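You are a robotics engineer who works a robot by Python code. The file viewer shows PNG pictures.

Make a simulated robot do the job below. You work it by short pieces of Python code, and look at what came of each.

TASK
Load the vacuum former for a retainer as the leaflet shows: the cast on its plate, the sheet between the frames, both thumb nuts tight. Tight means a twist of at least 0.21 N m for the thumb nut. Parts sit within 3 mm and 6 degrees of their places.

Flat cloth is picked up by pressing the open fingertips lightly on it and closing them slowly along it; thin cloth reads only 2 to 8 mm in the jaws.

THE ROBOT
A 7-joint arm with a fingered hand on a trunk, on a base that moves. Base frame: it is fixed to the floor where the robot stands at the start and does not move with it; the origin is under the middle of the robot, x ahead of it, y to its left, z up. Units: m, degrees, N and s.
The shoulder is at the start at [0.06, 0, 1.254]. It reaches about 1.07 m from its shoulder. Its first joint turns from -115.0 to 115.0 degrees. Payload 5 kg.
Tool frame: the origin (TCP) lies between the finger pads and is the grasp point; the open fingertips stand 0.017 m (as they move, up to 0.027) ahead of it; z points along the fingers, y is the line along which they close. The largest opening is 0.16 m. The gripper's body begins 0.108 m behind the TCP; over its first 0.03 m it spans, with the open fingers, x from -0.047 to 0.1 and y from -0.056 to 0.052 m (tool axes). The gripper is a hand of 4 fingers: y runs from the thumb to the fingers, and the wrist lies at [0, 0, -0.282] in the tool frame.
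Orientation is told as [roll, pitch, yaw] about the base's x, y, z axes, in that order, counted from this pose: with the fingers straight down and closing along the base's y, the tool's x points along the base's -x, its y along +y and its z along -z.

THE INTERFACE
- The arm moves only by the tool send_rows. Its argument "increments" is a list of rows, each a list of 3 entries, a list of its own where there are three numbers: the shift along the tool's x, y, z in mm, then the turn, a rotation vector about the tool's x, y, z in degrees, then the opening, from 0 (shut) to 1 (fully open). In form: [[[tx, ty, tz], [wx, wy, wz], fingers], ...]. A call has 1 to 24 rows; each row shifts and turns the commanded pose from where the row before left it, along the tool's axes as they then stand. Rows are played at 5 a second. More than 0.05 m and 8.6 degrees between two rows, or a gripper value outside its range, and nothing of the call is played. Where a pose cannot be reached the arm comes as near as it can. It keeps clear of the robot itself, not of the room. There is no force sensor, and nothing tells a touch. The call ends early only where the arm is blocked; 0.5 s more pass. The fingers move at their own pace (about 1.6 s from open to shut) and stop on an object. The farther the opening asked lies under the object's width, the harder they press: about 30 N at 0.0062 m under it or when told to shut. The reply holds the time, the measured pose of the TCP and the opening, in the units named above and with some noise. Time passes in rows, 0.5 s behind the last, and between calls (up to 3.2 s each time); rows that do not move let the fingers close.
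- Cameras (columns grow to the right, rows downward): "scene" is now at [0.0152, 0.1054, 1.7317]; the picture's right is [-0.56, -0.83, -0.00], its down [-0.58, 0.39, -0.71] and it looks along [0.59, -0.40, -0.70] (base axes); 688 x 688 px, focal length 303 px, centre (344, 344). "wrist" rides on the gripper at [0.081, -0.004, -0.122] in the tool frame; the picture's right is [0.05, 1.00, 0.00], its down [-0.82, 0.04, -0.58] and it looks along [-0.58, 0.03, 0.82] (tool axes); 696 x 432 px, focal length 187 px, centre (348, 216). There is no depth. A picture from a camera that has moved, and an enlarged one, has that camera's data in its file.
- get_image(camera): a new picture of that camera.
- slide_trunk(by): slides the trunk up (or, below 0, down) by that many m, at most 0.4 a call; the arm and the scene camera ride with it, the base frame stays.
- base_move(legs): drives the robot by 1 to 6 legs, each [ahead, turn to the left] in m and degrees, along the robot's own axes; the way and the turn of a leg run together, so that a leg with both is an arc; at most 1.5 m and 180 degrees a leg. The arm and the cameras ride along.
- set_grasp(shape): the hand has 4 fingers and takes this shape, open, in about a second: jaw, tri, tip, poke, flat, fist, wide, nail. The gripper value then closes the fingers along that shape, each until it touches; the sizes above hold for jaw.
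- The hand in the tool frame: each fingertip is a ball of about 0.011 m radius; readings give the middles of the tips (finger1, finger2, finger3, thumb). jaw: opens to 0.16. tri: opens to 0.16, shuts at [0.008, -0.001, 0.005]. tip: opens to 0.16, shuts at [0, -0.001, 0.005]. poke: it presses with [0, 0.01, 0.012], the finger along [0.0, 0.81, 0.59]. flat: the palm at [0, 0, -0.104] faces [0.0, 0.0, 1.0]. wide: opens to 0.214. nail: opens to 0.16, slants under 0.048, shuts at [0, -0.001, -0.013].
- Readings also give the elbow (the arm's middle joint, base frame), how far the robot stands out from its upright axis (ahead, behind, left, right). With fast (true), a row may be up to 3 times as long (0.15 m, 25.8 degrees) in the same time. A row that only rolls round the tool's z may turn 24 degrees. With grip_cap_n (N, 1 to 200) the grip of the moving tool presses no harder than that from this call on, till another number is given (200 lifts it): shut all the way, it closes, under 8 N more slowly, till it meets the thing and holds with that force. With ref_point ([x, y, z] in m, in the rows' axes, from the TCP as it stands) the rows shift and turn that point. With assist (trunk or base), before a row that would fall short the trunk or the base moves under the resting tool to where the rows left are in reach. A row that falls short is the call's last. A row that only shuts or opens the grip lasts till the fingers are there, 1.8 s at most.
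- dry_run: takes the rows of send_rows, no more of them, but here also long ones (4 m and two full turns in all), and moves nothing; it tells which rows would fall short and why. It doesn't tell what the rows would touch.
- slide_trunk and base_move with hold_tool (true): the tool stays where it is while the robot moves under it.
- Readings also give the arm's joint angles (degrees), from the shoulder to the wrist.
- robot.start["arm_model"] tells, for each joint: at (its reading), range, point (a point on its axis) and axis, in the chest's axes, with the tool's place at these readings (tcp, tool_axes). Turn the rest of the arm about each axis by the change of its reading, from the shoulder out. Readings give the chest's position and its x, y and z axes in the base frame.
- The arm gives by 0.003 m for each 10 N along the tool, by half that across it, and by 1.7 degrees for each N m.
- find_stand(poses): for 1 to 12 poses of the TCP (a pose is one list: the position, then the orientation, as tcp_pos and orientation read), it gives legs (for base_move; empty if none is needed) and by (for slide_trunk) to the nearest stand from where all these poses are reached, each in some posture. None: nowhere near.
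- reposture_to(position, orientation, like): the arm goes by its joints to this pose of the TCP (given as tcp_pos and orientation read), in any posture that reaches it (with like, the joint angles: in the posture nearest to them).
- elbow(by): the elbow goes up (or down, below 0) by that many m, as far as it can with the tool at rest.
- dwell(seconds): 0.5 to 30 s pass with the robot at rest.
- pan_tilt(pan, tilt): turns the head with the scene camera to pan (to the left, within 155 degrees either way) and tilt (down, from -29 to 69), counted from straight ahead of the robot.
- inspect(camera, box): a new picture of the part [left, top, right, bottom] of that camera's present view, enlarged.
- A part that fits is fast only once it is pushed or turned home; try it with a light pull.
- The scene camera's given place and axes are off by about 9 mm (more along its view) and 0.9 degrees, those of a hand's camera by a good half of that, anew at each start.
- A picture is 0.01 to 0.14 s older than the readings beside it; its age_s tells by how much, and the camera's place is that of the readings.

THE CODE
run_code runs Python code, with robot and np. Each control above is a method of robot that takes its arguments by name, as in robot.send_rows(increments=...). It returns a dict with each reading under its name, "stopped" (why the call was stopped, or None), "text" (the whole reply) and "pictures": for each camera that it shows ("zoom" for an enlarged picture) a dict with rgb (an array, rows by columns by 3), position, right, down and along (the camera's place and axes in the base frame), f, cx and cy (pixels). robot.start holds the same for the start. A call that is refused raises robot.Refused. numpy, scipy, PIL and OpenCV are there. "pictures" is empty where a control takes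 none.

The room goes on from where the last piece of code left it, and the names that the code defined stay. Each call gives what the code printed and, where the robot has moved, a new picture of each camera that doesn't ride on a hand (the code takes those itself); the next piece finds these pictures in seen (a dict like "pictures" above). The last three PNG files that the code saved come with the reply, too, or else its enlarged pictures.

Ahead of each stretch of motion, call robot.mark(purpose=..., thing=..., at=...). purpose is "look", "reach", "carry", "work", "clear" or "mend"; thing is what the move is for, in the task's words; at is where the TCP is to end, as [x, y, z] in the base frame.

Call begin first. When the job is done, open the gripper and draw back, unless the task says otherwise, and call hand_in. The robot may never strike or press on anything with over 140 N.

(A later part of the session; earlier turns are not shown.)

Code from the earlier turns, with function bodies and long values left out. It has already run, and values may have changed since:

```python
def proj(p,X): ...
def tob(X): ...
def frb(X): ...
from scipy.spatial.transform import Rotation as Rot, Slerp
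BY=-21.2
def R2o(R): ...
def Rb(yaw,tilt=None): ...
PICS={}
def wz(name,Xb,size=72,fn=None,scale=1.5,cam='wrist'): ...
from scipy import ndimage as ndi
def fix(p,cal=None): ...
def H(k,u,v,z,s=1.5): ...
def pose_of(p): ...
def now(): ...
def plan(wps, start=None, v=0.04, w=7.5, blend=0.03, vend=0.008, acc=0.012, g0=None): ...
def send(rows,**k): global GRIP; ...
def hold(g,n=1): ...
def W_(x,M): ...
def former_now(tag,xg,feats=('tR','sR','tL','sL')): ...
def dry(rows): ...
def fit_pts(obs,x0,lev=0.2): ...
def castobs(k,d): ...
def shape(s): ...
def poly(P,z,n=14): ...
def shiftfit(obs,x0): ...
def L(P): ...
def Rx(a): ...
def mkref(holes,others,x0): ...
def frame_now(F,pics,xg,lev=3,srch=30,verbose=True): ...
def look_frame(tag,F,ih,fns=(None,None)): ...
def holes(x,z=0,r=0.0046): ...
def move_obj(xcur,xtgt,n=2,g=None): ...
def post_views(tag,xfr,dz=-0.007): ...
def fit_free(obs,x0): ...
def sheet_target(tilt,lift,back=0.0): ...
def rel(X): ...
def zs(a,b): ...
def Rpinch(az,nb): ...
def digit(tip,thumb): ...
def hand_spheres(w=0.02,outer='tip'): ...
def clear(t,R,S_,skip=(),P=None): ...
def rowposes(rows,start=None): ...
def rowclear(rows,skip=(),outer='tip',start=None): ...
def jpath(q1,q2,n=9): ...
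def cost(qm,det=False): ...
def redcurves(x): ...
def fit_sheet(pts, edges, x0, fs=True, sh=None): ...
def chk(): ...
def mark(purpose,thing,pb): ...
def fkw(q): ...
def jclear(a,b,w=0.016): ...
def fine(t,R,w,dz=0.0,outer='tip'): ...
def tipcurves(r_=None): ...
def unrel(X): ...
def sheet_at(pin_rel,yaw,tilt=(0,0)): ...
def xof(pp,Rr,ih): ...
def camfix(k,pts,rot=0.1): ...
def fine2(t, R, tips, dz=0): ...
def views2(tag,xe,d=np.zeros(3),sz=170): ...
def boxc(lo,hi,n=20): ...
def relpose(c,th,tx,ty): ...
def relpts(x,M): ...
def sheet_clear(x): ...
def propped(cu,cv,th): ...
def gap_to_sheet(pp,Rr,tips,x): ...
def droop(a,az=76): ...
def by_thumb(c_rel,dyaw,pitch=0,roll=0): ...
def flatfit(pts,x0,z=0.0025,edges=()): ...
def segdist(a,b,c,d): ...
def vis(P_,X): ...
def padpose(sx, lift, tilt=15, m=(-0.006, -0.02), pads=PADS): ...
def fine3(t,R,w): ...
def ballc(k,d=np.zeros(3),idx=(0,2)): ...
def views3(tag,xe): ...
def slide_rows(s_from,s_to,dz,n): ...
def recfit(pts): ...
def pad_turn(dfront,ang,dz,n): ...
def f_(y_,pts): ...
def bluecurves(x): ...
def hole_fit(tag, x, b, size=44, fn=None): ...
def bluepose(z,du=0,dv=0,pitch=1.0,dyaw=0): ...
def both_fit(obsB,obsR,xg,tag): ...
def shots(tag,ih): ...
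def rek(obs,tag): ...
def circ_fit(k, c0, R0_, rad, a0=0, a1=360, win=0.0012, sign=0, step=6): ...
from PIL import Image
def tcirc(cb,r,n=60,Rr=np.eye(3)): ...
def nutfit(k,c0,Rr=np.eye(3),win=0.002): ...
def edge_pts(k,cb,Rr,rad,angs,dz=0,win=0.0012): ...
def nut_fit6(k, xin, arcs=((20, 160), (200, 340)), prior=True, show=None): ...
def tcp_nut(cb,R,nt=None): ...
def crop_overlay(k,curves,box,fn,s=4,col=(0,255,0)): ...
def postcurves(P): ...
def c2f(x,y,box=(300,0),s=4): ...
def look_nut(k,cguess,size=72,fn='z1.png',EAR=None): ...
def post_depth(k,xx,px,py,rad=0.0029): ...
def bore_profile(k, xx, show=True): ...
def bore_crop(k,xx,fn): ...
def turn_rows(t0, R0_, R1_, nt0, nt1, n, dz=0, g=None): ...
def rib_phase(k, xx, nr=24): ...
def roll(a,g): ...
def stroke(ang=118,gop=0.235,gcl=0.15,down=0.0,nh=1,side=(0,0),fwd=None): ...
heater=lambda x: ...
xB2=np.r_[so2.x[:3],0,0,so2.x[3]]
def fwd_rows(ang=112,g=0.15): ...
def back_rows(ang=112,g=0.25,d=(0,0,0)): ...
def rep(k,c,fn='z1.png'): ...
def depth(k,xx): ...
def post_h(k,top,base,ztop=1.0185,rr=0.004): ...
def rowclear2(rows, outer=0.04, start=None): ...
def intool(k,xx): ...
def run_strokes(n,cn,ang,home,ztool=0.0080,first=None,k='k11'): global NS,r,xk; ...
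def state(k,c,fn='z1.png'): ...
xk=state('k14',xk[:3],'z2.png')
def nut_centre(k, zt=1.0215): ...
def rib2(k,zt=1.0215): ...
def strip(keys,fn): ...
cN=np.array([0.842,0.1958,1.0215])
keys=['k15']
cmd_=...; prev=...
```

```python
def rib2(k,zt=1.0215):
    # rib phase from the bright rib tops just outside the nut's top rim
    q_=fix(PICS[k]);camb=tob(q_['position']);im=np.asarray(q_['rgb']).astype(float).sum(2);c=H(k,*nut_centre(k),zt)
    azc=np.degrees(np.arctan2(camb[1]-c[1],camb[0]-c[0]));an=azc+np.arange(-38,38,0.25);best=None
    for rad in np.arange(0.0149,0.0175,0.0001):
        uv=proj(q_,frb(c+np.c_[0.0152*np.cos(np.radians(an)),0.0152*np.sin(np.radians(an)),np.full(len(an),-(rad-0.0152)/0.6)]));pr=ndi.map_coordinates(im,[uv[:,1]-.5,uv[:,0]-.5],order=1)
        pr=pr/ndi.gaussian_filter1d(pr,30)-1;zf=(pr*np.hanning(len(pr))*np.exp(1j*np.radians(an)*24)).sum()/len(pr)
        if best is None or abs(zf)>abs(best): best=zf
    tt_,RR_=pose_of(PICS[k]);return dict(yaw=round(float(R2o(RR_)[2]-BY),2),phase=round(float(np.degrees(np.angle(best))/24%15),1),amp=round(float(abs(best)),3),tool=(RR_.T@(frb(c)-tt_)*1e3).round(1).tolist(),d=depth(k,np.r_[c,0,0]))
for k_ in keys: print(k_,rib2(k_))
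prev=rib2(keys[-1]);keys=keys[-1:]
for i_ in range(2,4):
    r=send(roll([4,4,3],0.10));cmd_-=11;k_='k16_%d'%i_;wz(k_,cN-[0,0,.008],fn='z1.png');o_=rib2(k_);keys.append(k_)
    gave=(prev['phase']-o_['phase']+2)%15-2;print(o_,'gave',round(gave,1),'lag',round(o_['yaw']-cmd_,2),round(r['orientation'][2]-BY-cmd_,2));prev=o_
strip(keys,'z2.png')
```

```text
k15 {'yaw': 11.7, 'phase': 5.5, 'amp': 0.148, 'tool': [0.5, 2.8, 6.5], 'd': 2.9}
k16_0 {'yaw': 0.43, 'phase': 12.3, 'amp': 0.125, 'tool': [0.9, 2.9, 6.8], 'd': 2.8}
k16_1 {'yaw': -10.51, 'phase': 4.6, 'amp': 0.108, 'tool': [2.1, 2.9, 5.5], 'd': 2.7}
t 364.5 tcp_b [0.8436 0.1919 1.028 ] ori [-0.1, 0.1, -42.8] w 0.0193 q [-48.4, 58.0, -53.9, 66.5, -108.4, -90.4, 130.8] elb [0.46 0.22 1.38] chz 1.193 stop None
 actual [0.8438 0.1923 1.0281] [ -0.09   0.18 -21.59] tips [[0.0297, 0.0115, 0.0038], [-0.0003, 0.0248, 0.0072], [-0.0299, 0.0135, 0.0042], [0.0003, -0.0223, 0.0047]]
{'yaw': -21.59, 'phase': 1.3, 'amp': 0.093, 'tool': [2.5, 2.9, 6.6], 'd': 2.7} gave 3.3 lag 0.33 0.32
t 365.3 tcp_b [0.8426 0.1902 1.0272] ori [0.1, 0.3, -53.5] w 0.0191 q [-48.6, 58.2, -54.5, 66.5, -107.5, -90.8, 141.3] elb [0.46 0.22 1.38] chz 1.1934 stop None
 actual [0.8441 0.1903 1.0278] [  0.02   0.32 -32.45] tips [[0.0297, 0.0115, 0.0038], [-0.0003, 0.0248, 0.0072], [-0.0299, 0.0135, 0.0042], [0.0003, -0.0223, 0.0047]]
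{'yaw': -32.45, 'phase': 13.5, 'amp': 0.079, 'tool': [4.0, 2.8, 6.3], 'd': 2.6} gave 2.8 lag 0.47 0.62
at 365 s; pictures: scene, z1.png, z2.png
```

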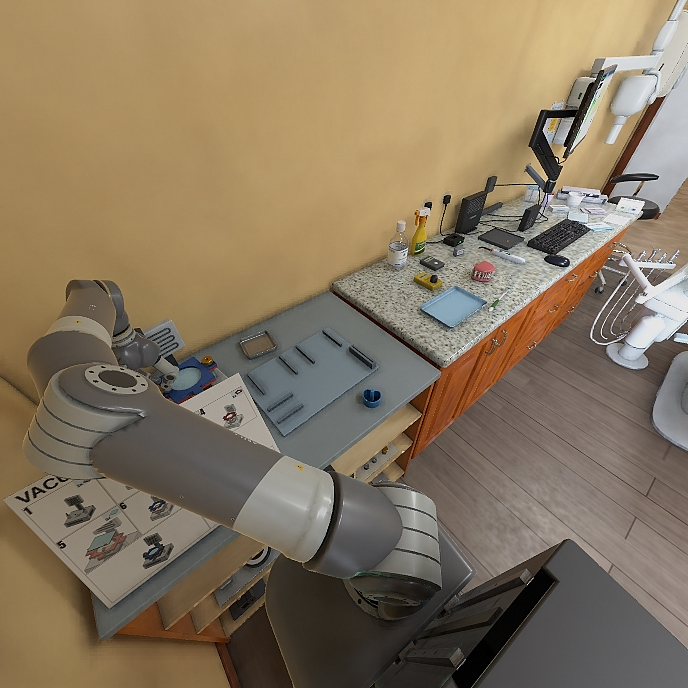

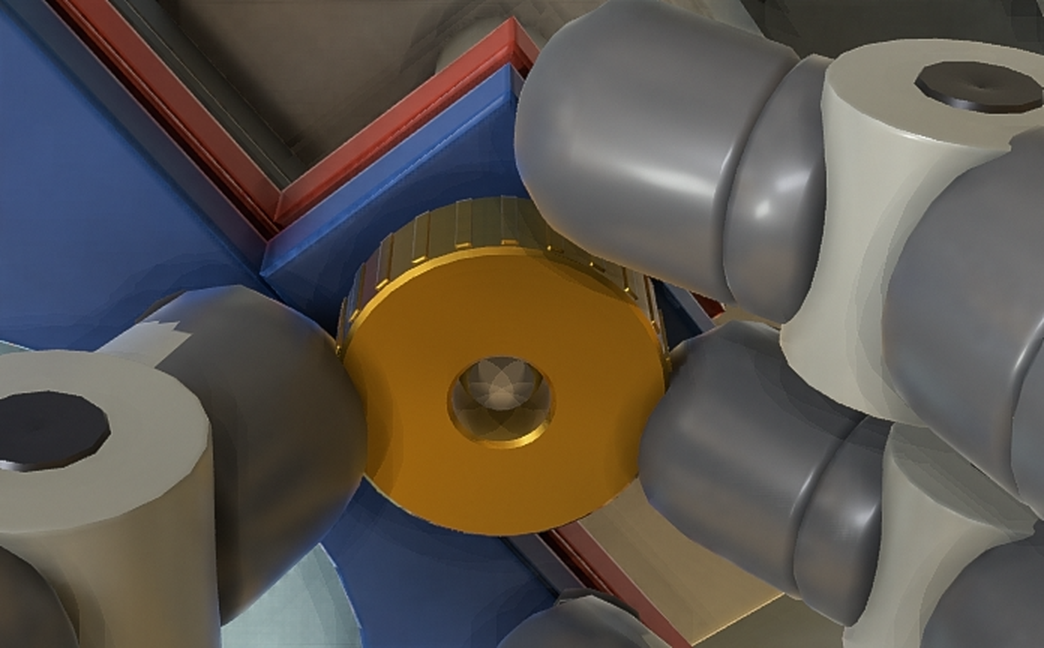

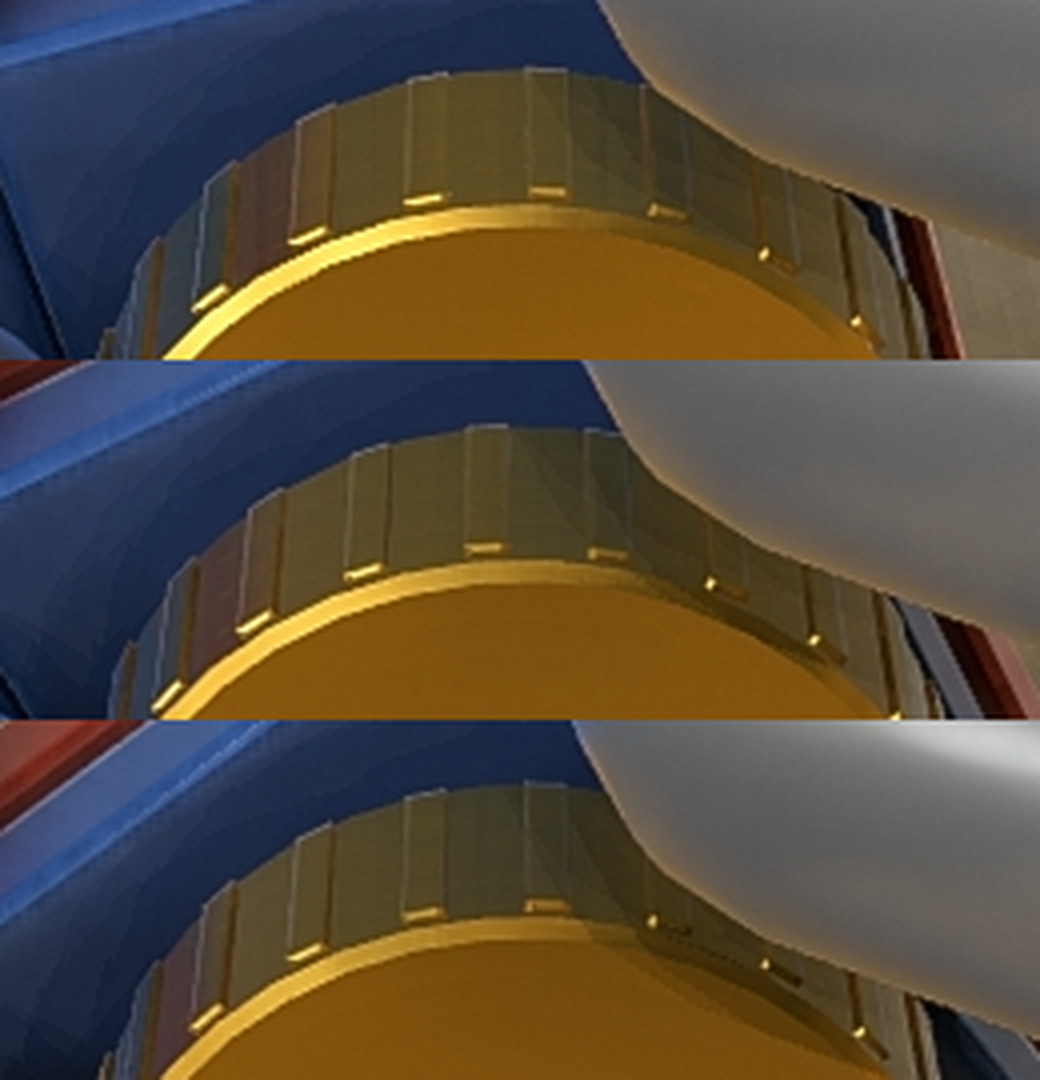

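```python
rows=hold(0.25,1)+[[[0,0,-2.5],[0,0,-3],0.25]]+roll([-14,-20,-16,-7],0.25)+[[[0.3,-1.5,2.5],[0,0,0],0.24]]
r=send(rows);wz('k17',cN-[0,0,.008],fn='z1.png');o0=rib2('k17');print(o0,'cmd',cmd_+60)
xk=look_nut('k17b',cN,fn='z1.png')
```

```text
t 368.0 tcp_b [0.8427 0.1941 1.0264] ori [0.1, 0.1, 6.1] w 0.0381 q [-47.1, 56.5, -50.2, 66.5, -112.1, -88.8, 82.9] elb [0.45 0.21 1.39] chz 1.1953 stop None
 actual [0.8434 0.1951 1.027 ] [ 0.15  0.21 27.11] tips [[0.0301, 0.0289, 0.0059], [0.0003, 0.0286, 0.0062], [-0.0299, 0.0298, 0.0066], [0.0001, -0.031, 0.0042]]
{'yaw': 27.11, 'phase': 14.1, 'amp': 0.174, 'tool': [0.4, 1.2, 5.5], 'd': 3.0} cmd 27.08
k17b nut [ 0.8425  0.1961  1.0214 -0.5919  1.335 ] 0.036 in tool [0.0004 0.0012 0.0056]
at 368 s; pictures: scene, z1.png
```

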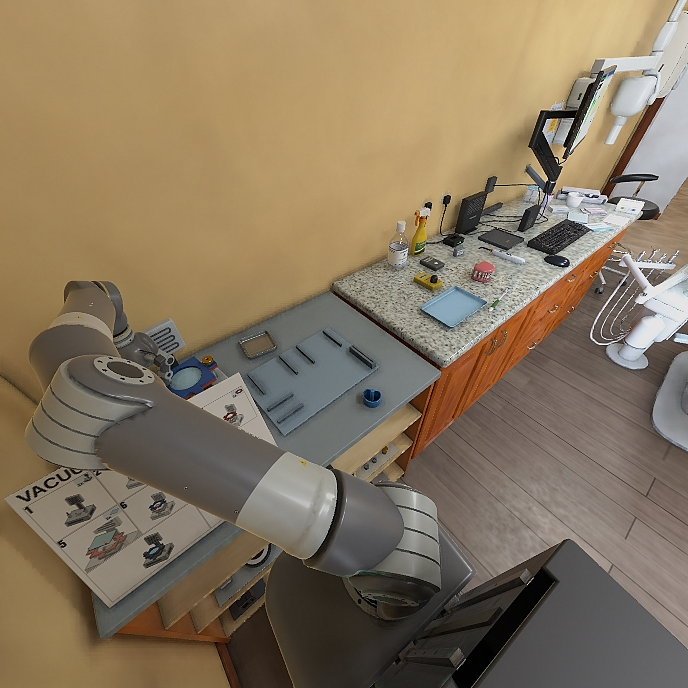

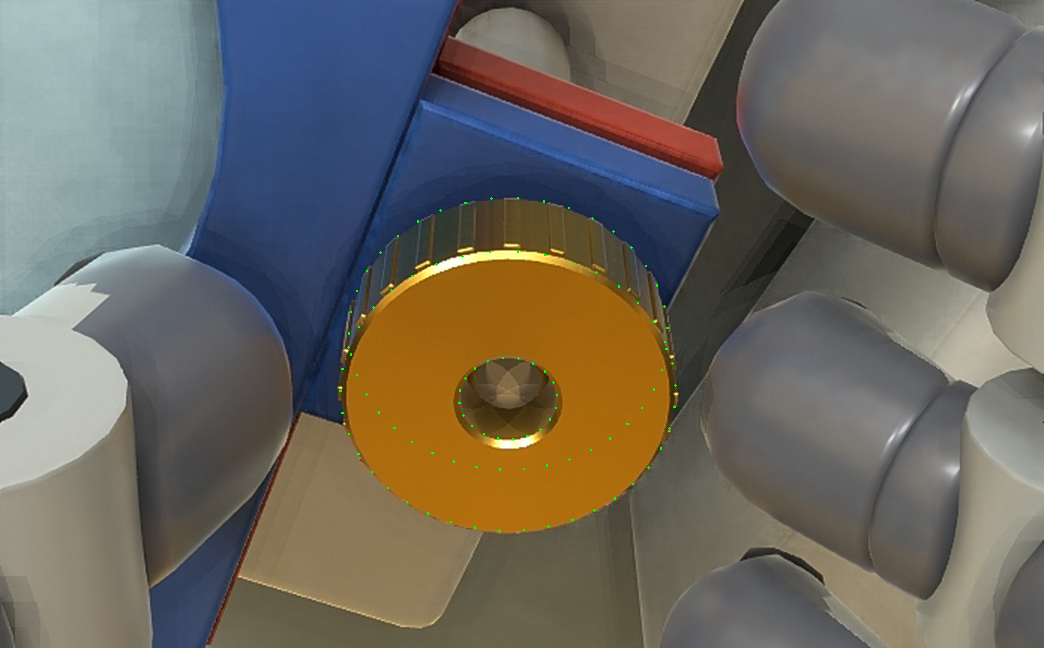

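```python
def twist(angs,g,ax=(0.4,3.0)):
    out=[]
    for a in angs:
        Rz_=Rot.from_euler('z',a,degrees=True).as_matrix();c_=np.array([ax[0],ax[1],0.]);out.append([(c_-Rz_@c_).round(3).tolist(),[0,0,float(a)],g])
    return out
cmd_=27.08
r=send(hold(0.05,1)+[[[0,-1.5,0],[0,0,0],0.05]]+hold(0.05,1)+twist([4,4,3],0.05),grip_cap_n=30);cmd_-=11
prev=o0;keys=['k17']
def gauge(k_,fn='z1.png'):
    global prev
    wz(k_,cN-[0,0,.008],fn=fn);o_=rib2(k_);keys.append(k_);gave=(prev['phase']-o_['phase']+2)%15-2;print(o_,'gave',round(gave,1),'lag',round(o_['yaw']-cmd_,2),round(r['orientation'][2]-BY-cmd_,2));prev=o_;return gave,o_
gv,o_=gauge('k18_0')
for i_ in (1,2):
    if abs(o_['tool'][0])>3.5: break
    r=send(twist([4,4,3],0.05));cmd_-=11;gv,o_=gauge('k18_%d'%i_)
    if gv<3: break
strip(keys[-3:],'z2.png')
```

```text
t 370.1 tcp_b [0.8435 0.189  1.0264] ori [0.6, -0.2, -4.4] w 0.0191 q [-47.1, 56.7, -51.0, 67.0, -110.9, -88.7, 92.2] elb [0.46 0.21 1.39] chz 1.1942 stop None
 actual [0.8429 0.1906 1.0265] [ 0.53 -0.06 16.72] tips [[0.0294, 0.0075, 0.0015], [-0.0006, 0.0285, 0.0069], [-0.0297, 0.007, 0.0014], [0.0004, -0.019, 0.0028]]
{'yaw': 16.72, 'phase': 9.3, 'amp': 0.104, 'tool': [0.3, 5.6, 5.1], 'd': 2.8} gave 4.8 lag 0.64 0.72
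t 371.0 tcp_b [0.8434 0.1902 1.0274] ori [0.5, -0.1, -15.5] w 0.0185 q [-47.6, 57.0, -51.9, 67.1, -110.1, -89.1, 103.1] elb [0.46 0.21 1.38] chz 1.1941 stop None
 actual [0.8438 0.1904 1.0245] [0.55 0.11 5.7 ] tips [[0.0296, 0.0084, 0.0024], [-0.0006, 0.0285, 0.0069], [-0.0303, 0.0061, 0.0013], [0.0004, -0.019, 0.0028]]
{'yaw': 5.7, 'phase': 1.3, 'amp': 0.115, 'tool': [2.1, 5.4, 3.0], 'd': 2.9} gave 8.0 lag 0.62 0.62
t 371.9 tcp_b [0.8436 0.1898 1.0269] ori [0.1, 0.2, -26.6] w 0.0184 q [-47.9, 57.4, -52.8, 67.0, -109.3, -89.6, 114.3] elb [0.46 0.21 1.38] chz 1.1942 stop None
 actual [0.8421 0.1903 1.0251] [ 0.18  0.17 -5.48] tips [[0.0296, 0.0084, 0.0024], [-0.001, 0.027, 0.0072], [-0.0303, 0.0061, 0.0013], [0.0004, -0.019, 0.0028]]
{'yaw': -5.48, 'phase': 9.6, 'amp': 0.083, 'tool': [2.5, 5.4, 3.6], 'd': 2.7} gave 6.7 lag 0.44 0.52
at 372 s; pictures: scene, z1.png, z2.png
```

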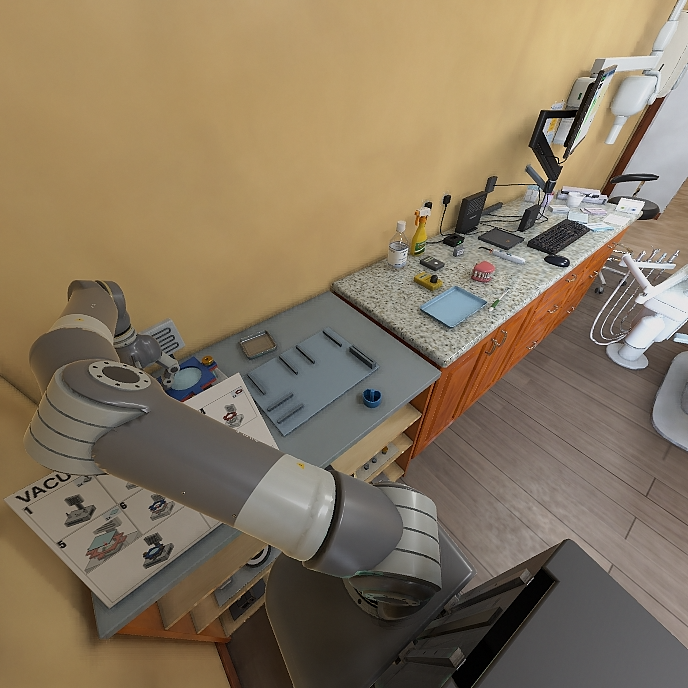

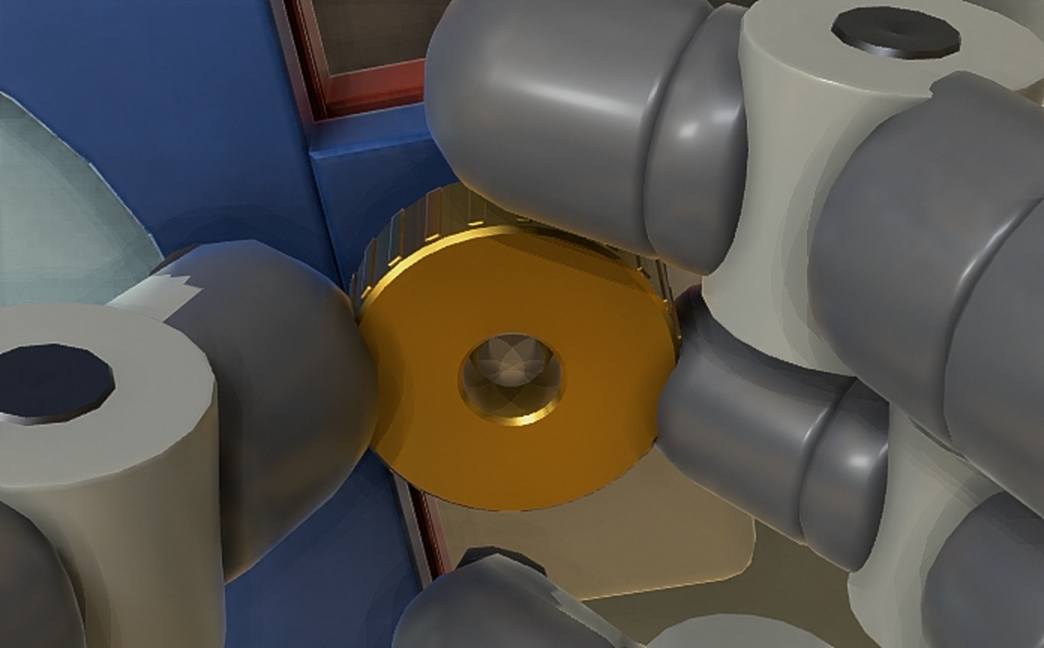

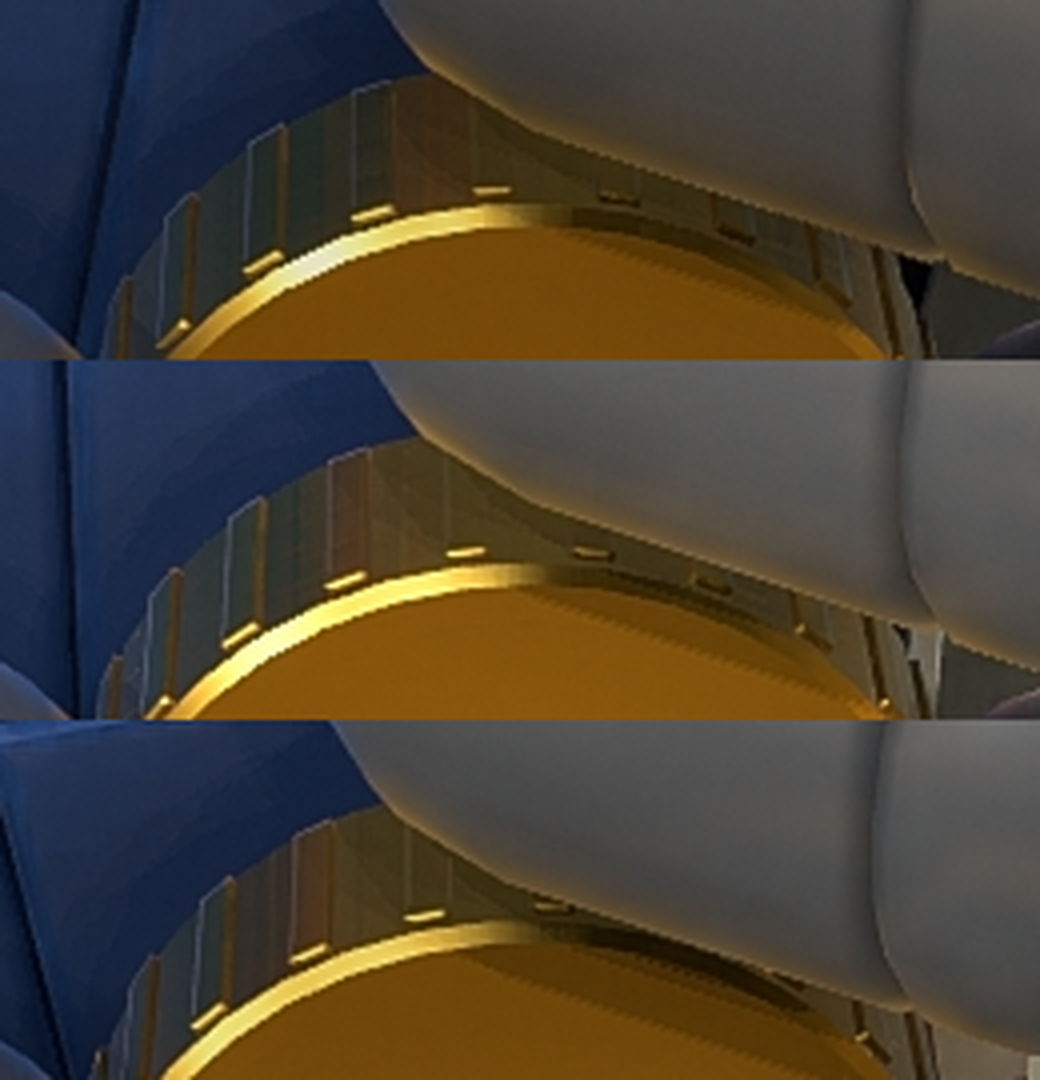

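```python
for i_ in (3,4):
    r=send(twist([4,4,3],0.05,ax=(0.4,4.0)));cmd_-=11;gv,o_=gauge('k18_%d'%i_)
    if gv<3.5 or abs(o_['tool'][0])>4.2: break
strip(keys[-3:],'z2.png')
```

```text
t 372.9 tcp_b [0.8424 0.1877 1.0262] ori [0.1, 0.4, -37.6] w 0.0171 q [-48.2, 57.7, -53.6, 67.0, -108.5, -90.2, 125.1] elb [0.46 0.21 1.38] chz 1.1942 stop None
 actual [0.8425 0.1889 1.0274] [  0.11   0.33 -16.35] tips [[0.0296, 0.0084, 0.0024], [-0.0008, 0.0276, 0.0074], [-0.0303, 0.0061, 0.0013], [0.0004, -0.019, 0.0028]]
{'yaw': -16.35, 'phase': 7.9, 'amp': 0.057, 'tool': [1.9, 6.0, 6.0], 'd': 2.7} gave 1.7 lag 0.57 0.52
at 373 s; pictures: scene, z1.png, z2.png
```

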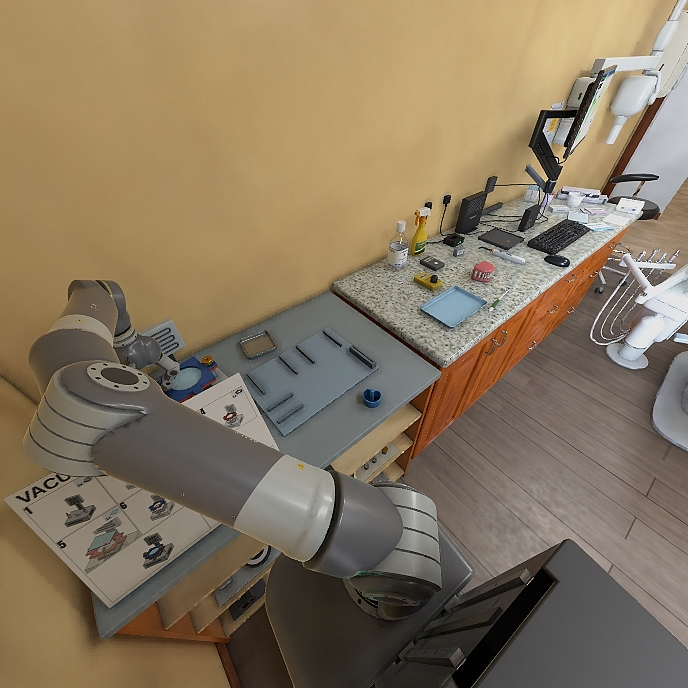

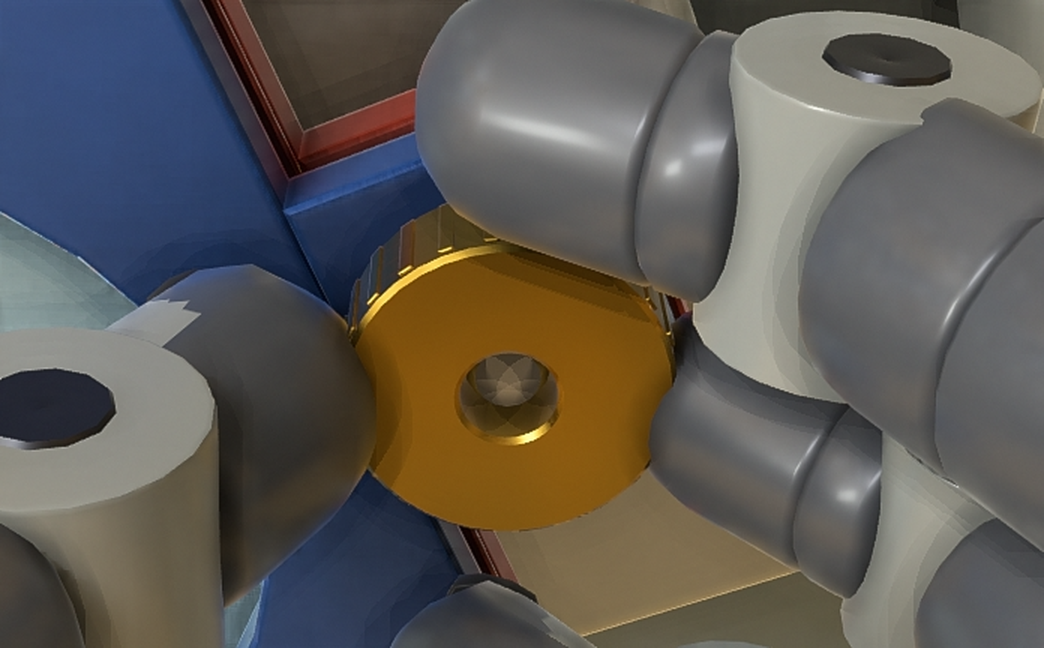

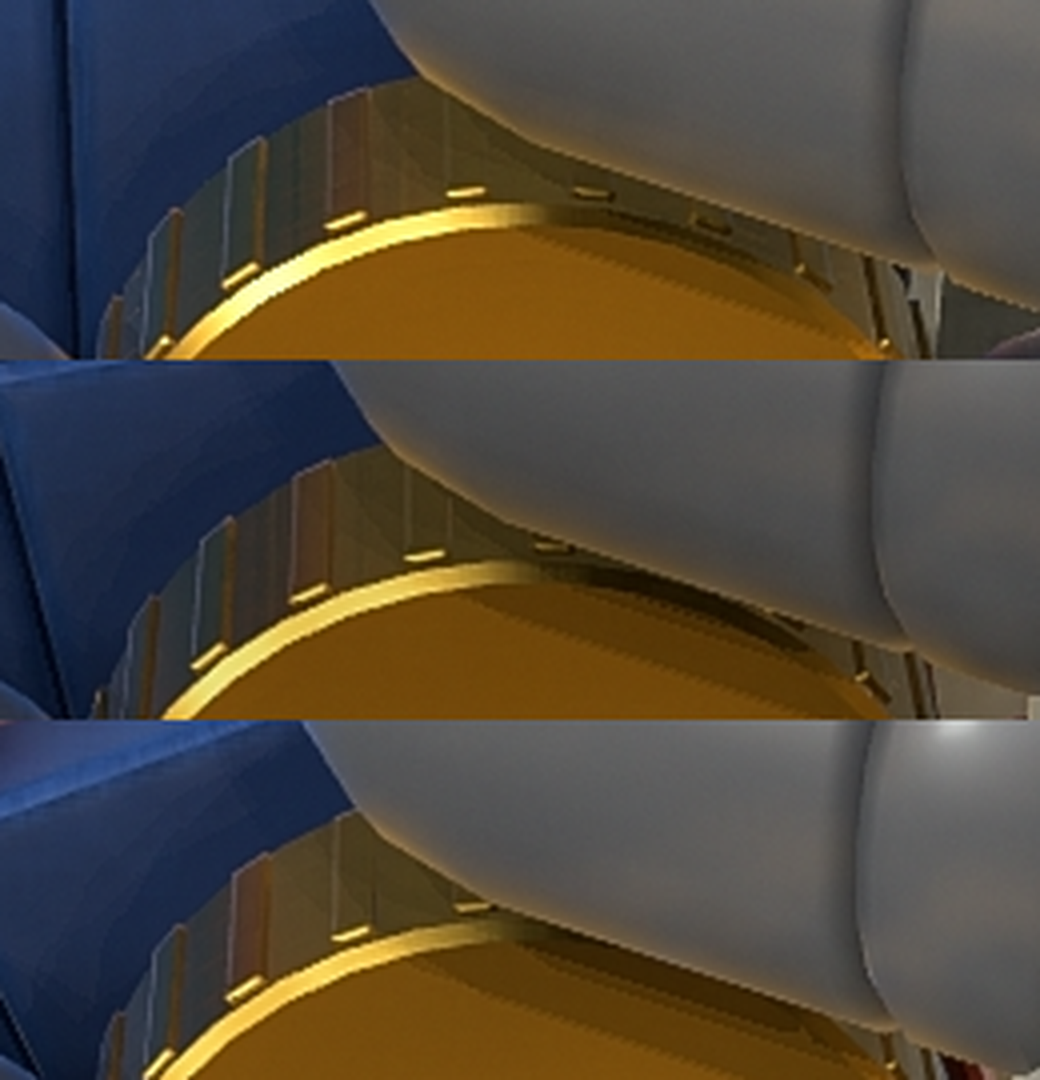

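```python
def Rtl(yaw,tl=3.0):
    # tool down, rolled about its x so that the thumb is lower than the fingers
    Ra=Rb(yaw)@Rot.from_euler('x',tl,degrees=True).as_matrix();Rb_=Rb(yaw)@Rot.from_euler('x',-tl,degrees=True).as_matrix();return Ra if Ra[2,1]>0 else Rb_
t_,R_=now();tb_=tob(t_);cNR=np.array([0.8630,0.0492,1.0215]);Rr84=Rtl(84)
fin=tcp_nut(cNR,Rr84,np.array([0.0003,0.0015,0.0075]));print(fin,tob(Rr84[:,2]))
rows,tr=plan([(tb_+[0,0,0.026],Rb(-15),0.28),(np.array([0.845,0.125,1.062]),Rb(35),0.28),(fin+[-0.002,0.004,0.028],Rtl(80),0.27),(fin+[0,0,0.008],Rr84,0.26)],v=0.03,w=8.0,blend=0.012,vend=0.006,acc=0.010,g0=0.28)
print(len(rows),tr.round(3),rowclear2(rows));dry(rows)
for yw in (84,70,50,30,10,-5,-20):
    Rq_=Rtl(yw);print(yw,rowclear2(hold(0.25,1),start=(frb(tcp_nut(cNR,Rq_,np.array([0.0003,0.005,0.0075]))),Rq_)))
```

```text
[0.8649 0.0493 1.0289] [-0.052   0.0055 -0.9986]
18 [[0.842 0.189 1.037]
 [0.843 0.187 1.052]
 [0.843 0.178 1.055]
 [0.843 0.167 1.056]
 [0.844 0.157 1.058]
 [0.844 0.147 1.059]
 [0.845 0.137 1.06 ]
 [0.845 0.127 1.062]
 [0.847 0.115 1.061]
 [0.851 0.102 1.06 ]
 [0.854 0.09  1.06 ]
 [0.857 0.077 1.059]
 [0.859 0.067 1.058]
 [0.861 0.059 1.057]
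 [0.863 0.054 1.054]
 [0.864 0.052 1.048]
 [0.864 0.05  1.043]
 [0.865 0.049 1.037]] {'heater': 0.011, 'column': 0.057, 'frames': 0.016, 'wall': 0.124, 'bluedev': 0.018, 'leaflet': 0.101}
18 every row is in reach
fingertips at the last pose, as now bent (base frame): [[0.803, -0.286, 1.035], [0.798, -0.25, 1.03], [0.831, -0.233, 1.036], [0.84, -0.272, 1.033]]
84 {'heater': 0.006, 'column': 0.064, 'frames': 0.008, 'wall': 0.121, 'bluedev': 0.175, 'leaflet': 0.149}
70 {'heater': 0.008, 'column': 0.076, 'frames': 0.008, 'wall': 0.123, 'bluedev': 0.167, 'leaflet': 0.145}
50 {'heater': 0.016, 'column': 0.066, 'frames': 0.01, 'wall': 0.126, 'bluedev': 0.16, 'leaflet': 0.144}
30 {'heater': 0.013, 'column': 0.056, 'frames': 0.013, 'wall': 0.128, 'bluedev': 0.158, 'leaflet': 0.14}
10 {'heater': 0.024, 'column': 0.045, 'frames': 0.013, 'wall': 0.125, 'bluedev': 0.163, 'leaflet': 0.122}
-5 {'heater': 0.021, 'column': 0.04, 'frames': 0.013, 'wall': 0.128, 'bluedev': 0.165, 'leaflet': 0.117}
-20 {'heater': 0.013, 'column': 0.042, 'frames': 0.013, 'wall': 0.135, 'bluedev': 0.16, 'leaflet': 0.117}
at 373 s; pictures: scene
```

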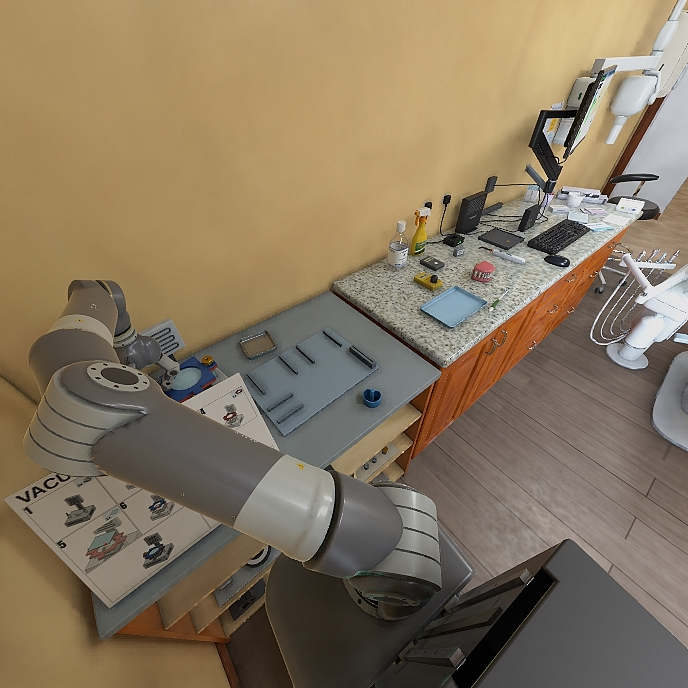

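```python
Rr60=Rtl(58);fin=tcp_nut(cNR,Rr60,np.array([0.0003,0.0015,0.0066]))
rows,tr=plan([(tb_+[0,0,0.026],Rb(-15),0.28),(np.array([0.846,0.125,1.060]),Rb(22),0.28),(fin+[-0.002,0.004,0.027],Rtl(56),0.27),(fin+[0,0,0.007],Rr60,0.26)],v=0.032,w=8.0,blend=0.012,vend=0.006,acc=0.010,g0=0.28)
print(len(rows),rowclear2(rows))
mark('clear','thumb nut',tb_+[0,0,0.026]);r=send(hold(0.28,1)+rows[:2]) if False else None
mark('reach','thumb nut',fin)
r=send(hold(0.28,1)+rows);t_,R_=now();print('miss',(tob(t_)-fin-[0,0,0.007])*1e3)
xk=look_nut('j1',cNR,size=80);print(depth('j1',xk),rib2('j1'))
wz('j1w',tob(W_(xB2,[[0,0.0,0]]))[0],size=240,fn='z2.png')
```

```text
15 {'heater': 0.017, 'column': 0.057, 'frames': 0.014, 'wall': 0.128, 'bluedev': 0.018, 'leaflet': 0.101}
t 377.6 tcp_b [0.8607 0.052  1.035 ] ori [2.9, 0.1, 36.2] w 0.0434 q [-32.4, 55.7, -46.9, 64.1, -113.0, -92.8, 43.7] elb [0.5  0.13 1.39] chz 1.1942 stop None
 actual [0.8619 0.0516 1.0349] [ 2.85  0.11 57.29] tips [[0.0304, 0.0312, 0.0054], [0.0001, 0.0319, 0.0061], [-0.0297, 0.032, 0.0066], [-0.0006, -0.0347, 0.0044]]
miss [-2.8303  3.1121 -0.1238]
j1 nut [ 0.863   0.0485  1.0211 -0.7538  0.9415] 0.045 in tool [ 0.002  -0.0033  0.0136]
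2.9 {'yaw': 57.29, 'phase': 6.9, 'amp': 0.132, 'tool': [2.3, -3.4, 13.2], 'd': 2.8}
at 378 s; pictures: scene, z1.png, z2.png
```

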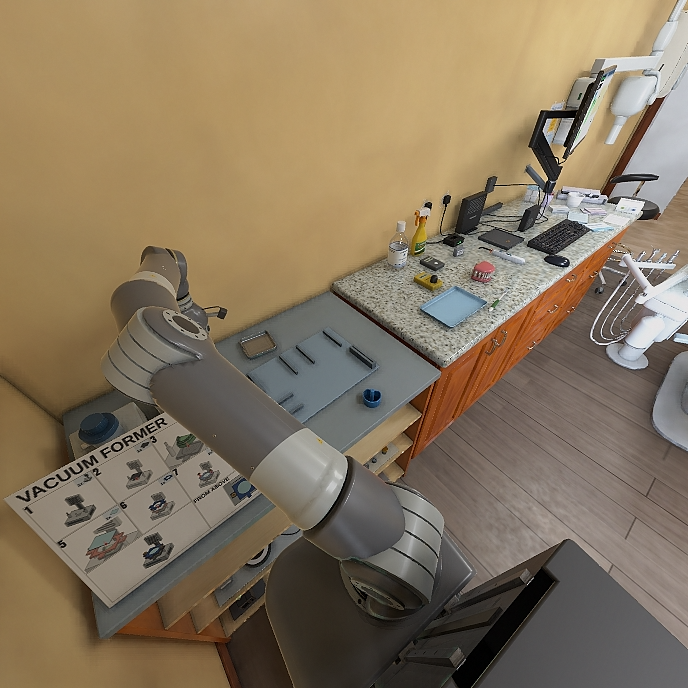

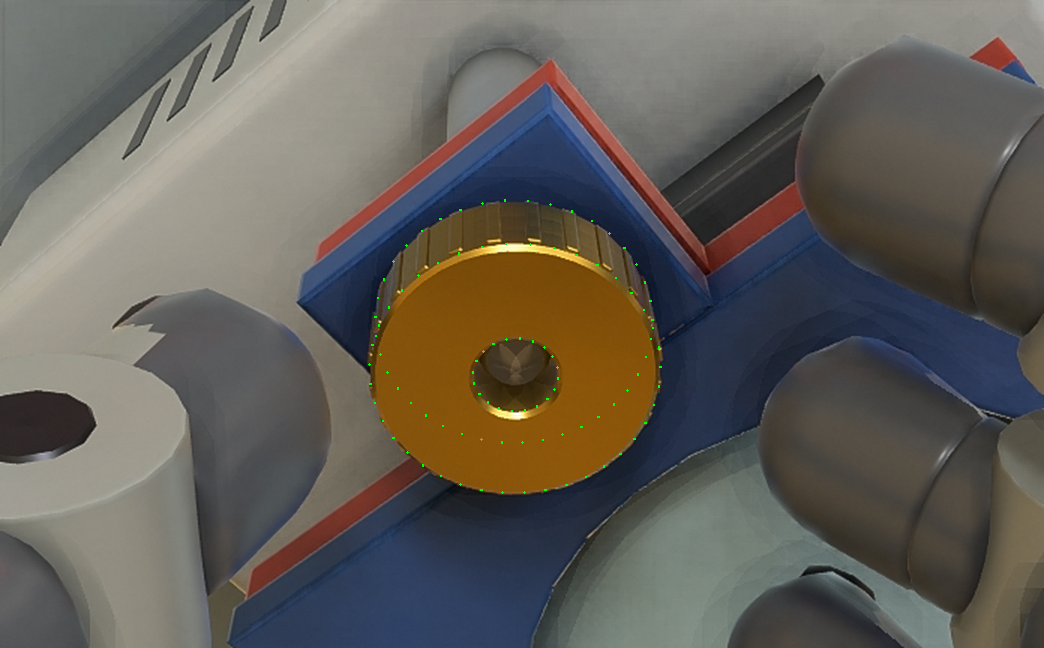

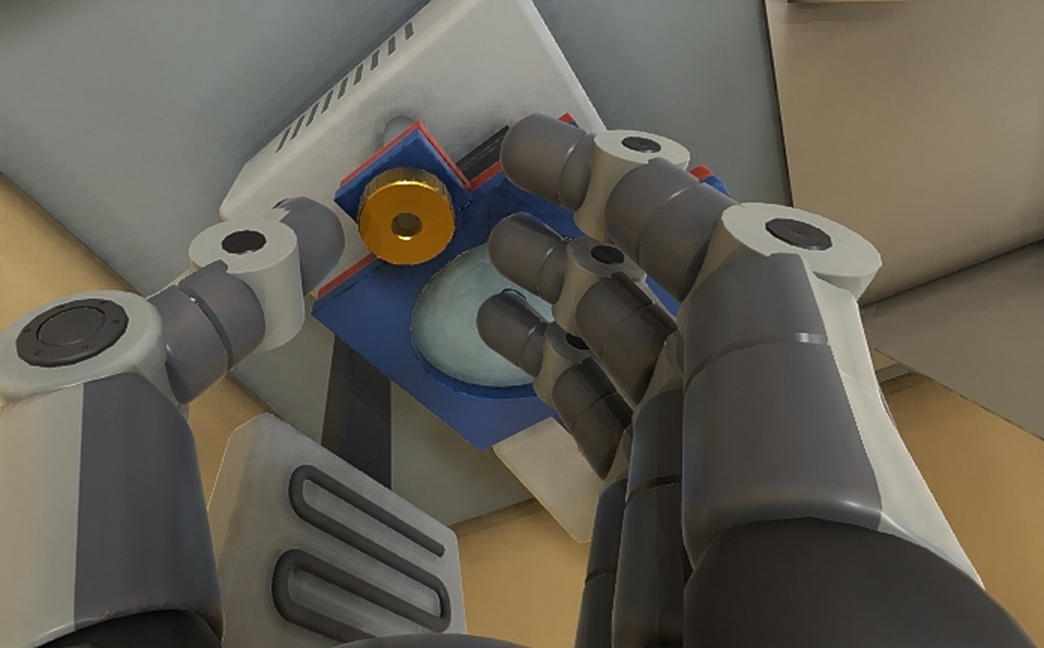

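```python
r=send([[[1.2,-3.4,2.5],[0,0,0],0.25],[[0.5,-1.4,2.5],[0,0,0],0.25],[[0,0,1.6],[0,0,0],0.25]])
cN=np.array([0.8630,0.0488,1.0213]);xk=look_nut('j2',cN);prev=rib2('j2');keys=['j2'];print(prev)
```

```text
t 378.5 tcp_b [0.8645 0.0466 1.0271] ori [2.9, 0.1, 36.2] w 0.0394 q [-31.8, 56.4, -46.8, 63.9, -112.8, -92.2, 42.9] elb [0.5  0.13 1.38] chz 1.1942 stop None
 actual [0.8644 0.0472 1.0276] [ 2.81  0.09 57.28] tips [[0.0298, 0.03, 0.0068], [-0.0004, 0.0299, 0.0078], [-0.0304, 0.0299, 0.0073], [0.0003, -0.0315, 0.0038]]
j2 nut [ 0.8636  0.0486  1.0215 -0.5881  0.7343] 0.049 in tool [-0.0008  0.0012  0.0061]
{'yaw': 57.28, 'phase': 6.9, 'amp': 0.126, 'tool': [-0.8, 1.0, 6.2], 'd': 3.1}
at 379 s; pictures: scene, z1.png
```

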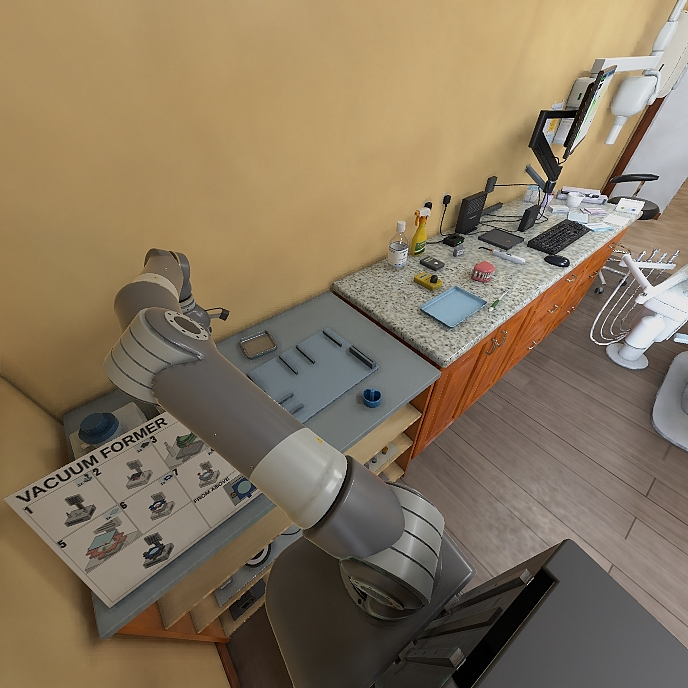

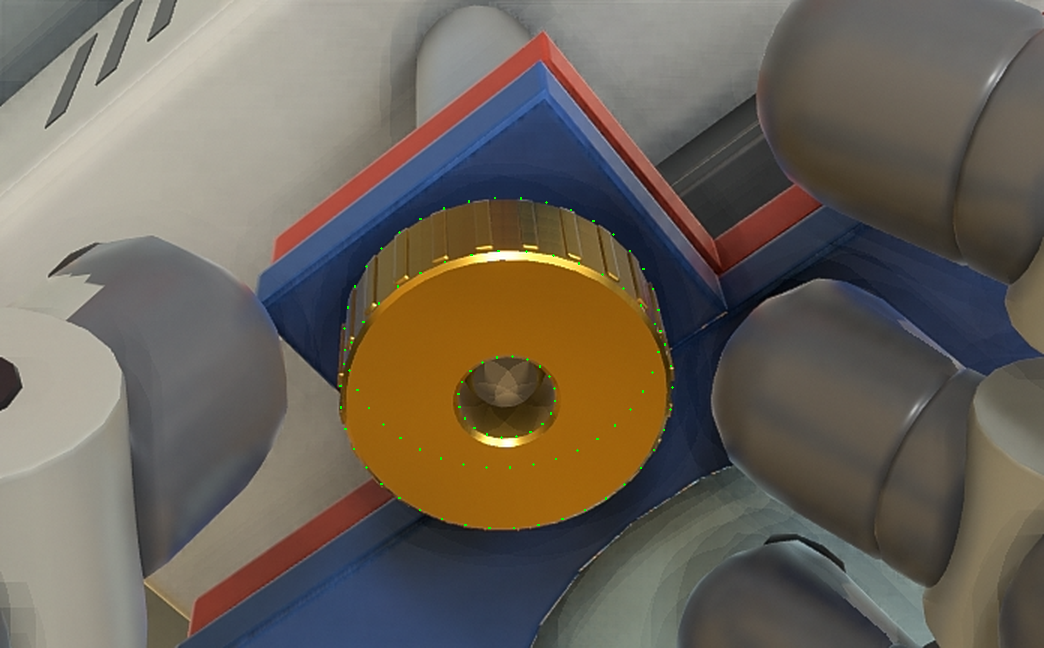

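```python
t_,R_=now();a_t=R_.T@np.array([0,0,-1.0]);print(a_t)
def twist3(angs,g,c=(-0.3,4.3,6.5)):
    out=[];c_=np.array(c,float)
    for a in angs:
        Rz_=Rot.from_rotvec(a_t*a,degrees=True).as_matrix();out.append([(c_-Rz_@c_).round(3).tolist(),(a_t*a).round(4).tolist(),g])
    return out
mark('work','thumb nut',tob(t_))
cmd_=57.28
r=send(hold(0.05,1)+[[[0,-3.0,-0.4],[0,0,0],0.05]]+hold(0.05,1)+twist3([4,4,3],0.05),grip_cap_n=30);cmd_-=11
gv,o_=gauge('j3_0');tot=gv
for i_ in range(1,6):
    if abs(o_['tool'][0])>4 or o_['yaw']-cmd_>1.3: break
    r=send(twist3([4,4,3],0.05));cmd_-=11;gv,o_=gauge('j3_%d'%i_);tot+=gv
    if gv<3: break
print('total',tot);strip(keys[-3:],'z2.png')
```

```text
[-0.0016 -0.0491  0.9988]
t 380.5 tcp_b [0.8679 0.0451 1.0258] ori [2.9, -0.1, 25.8] w 0.0154 q [-31.4, 56.8, -47.4, 63.6, -111.5, -92.3, 52.3] elb [0.5  0.13 1.38] chz 1.1942 stop None
 actual [0.8685 0.0429 1.0269] [ 2.87 -0.14 46.98] tips [[0.03, 0.0042, 0.0017], [0.0007, 0.0287, 0.0067], [-0.0299, 0.0028, 0.0014], [0.0001, -0.0185, 0.0032]]
{'yaw': 46.98, 'phase': 11.3, 'amp': 0.041, 'tool': [-4.5, 1.5, 5.4], 'd': None} gave 10.6 lag 0.7 0.72
total 10.6
at 380 s; pictures: scene, z1.png, z2.png
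```

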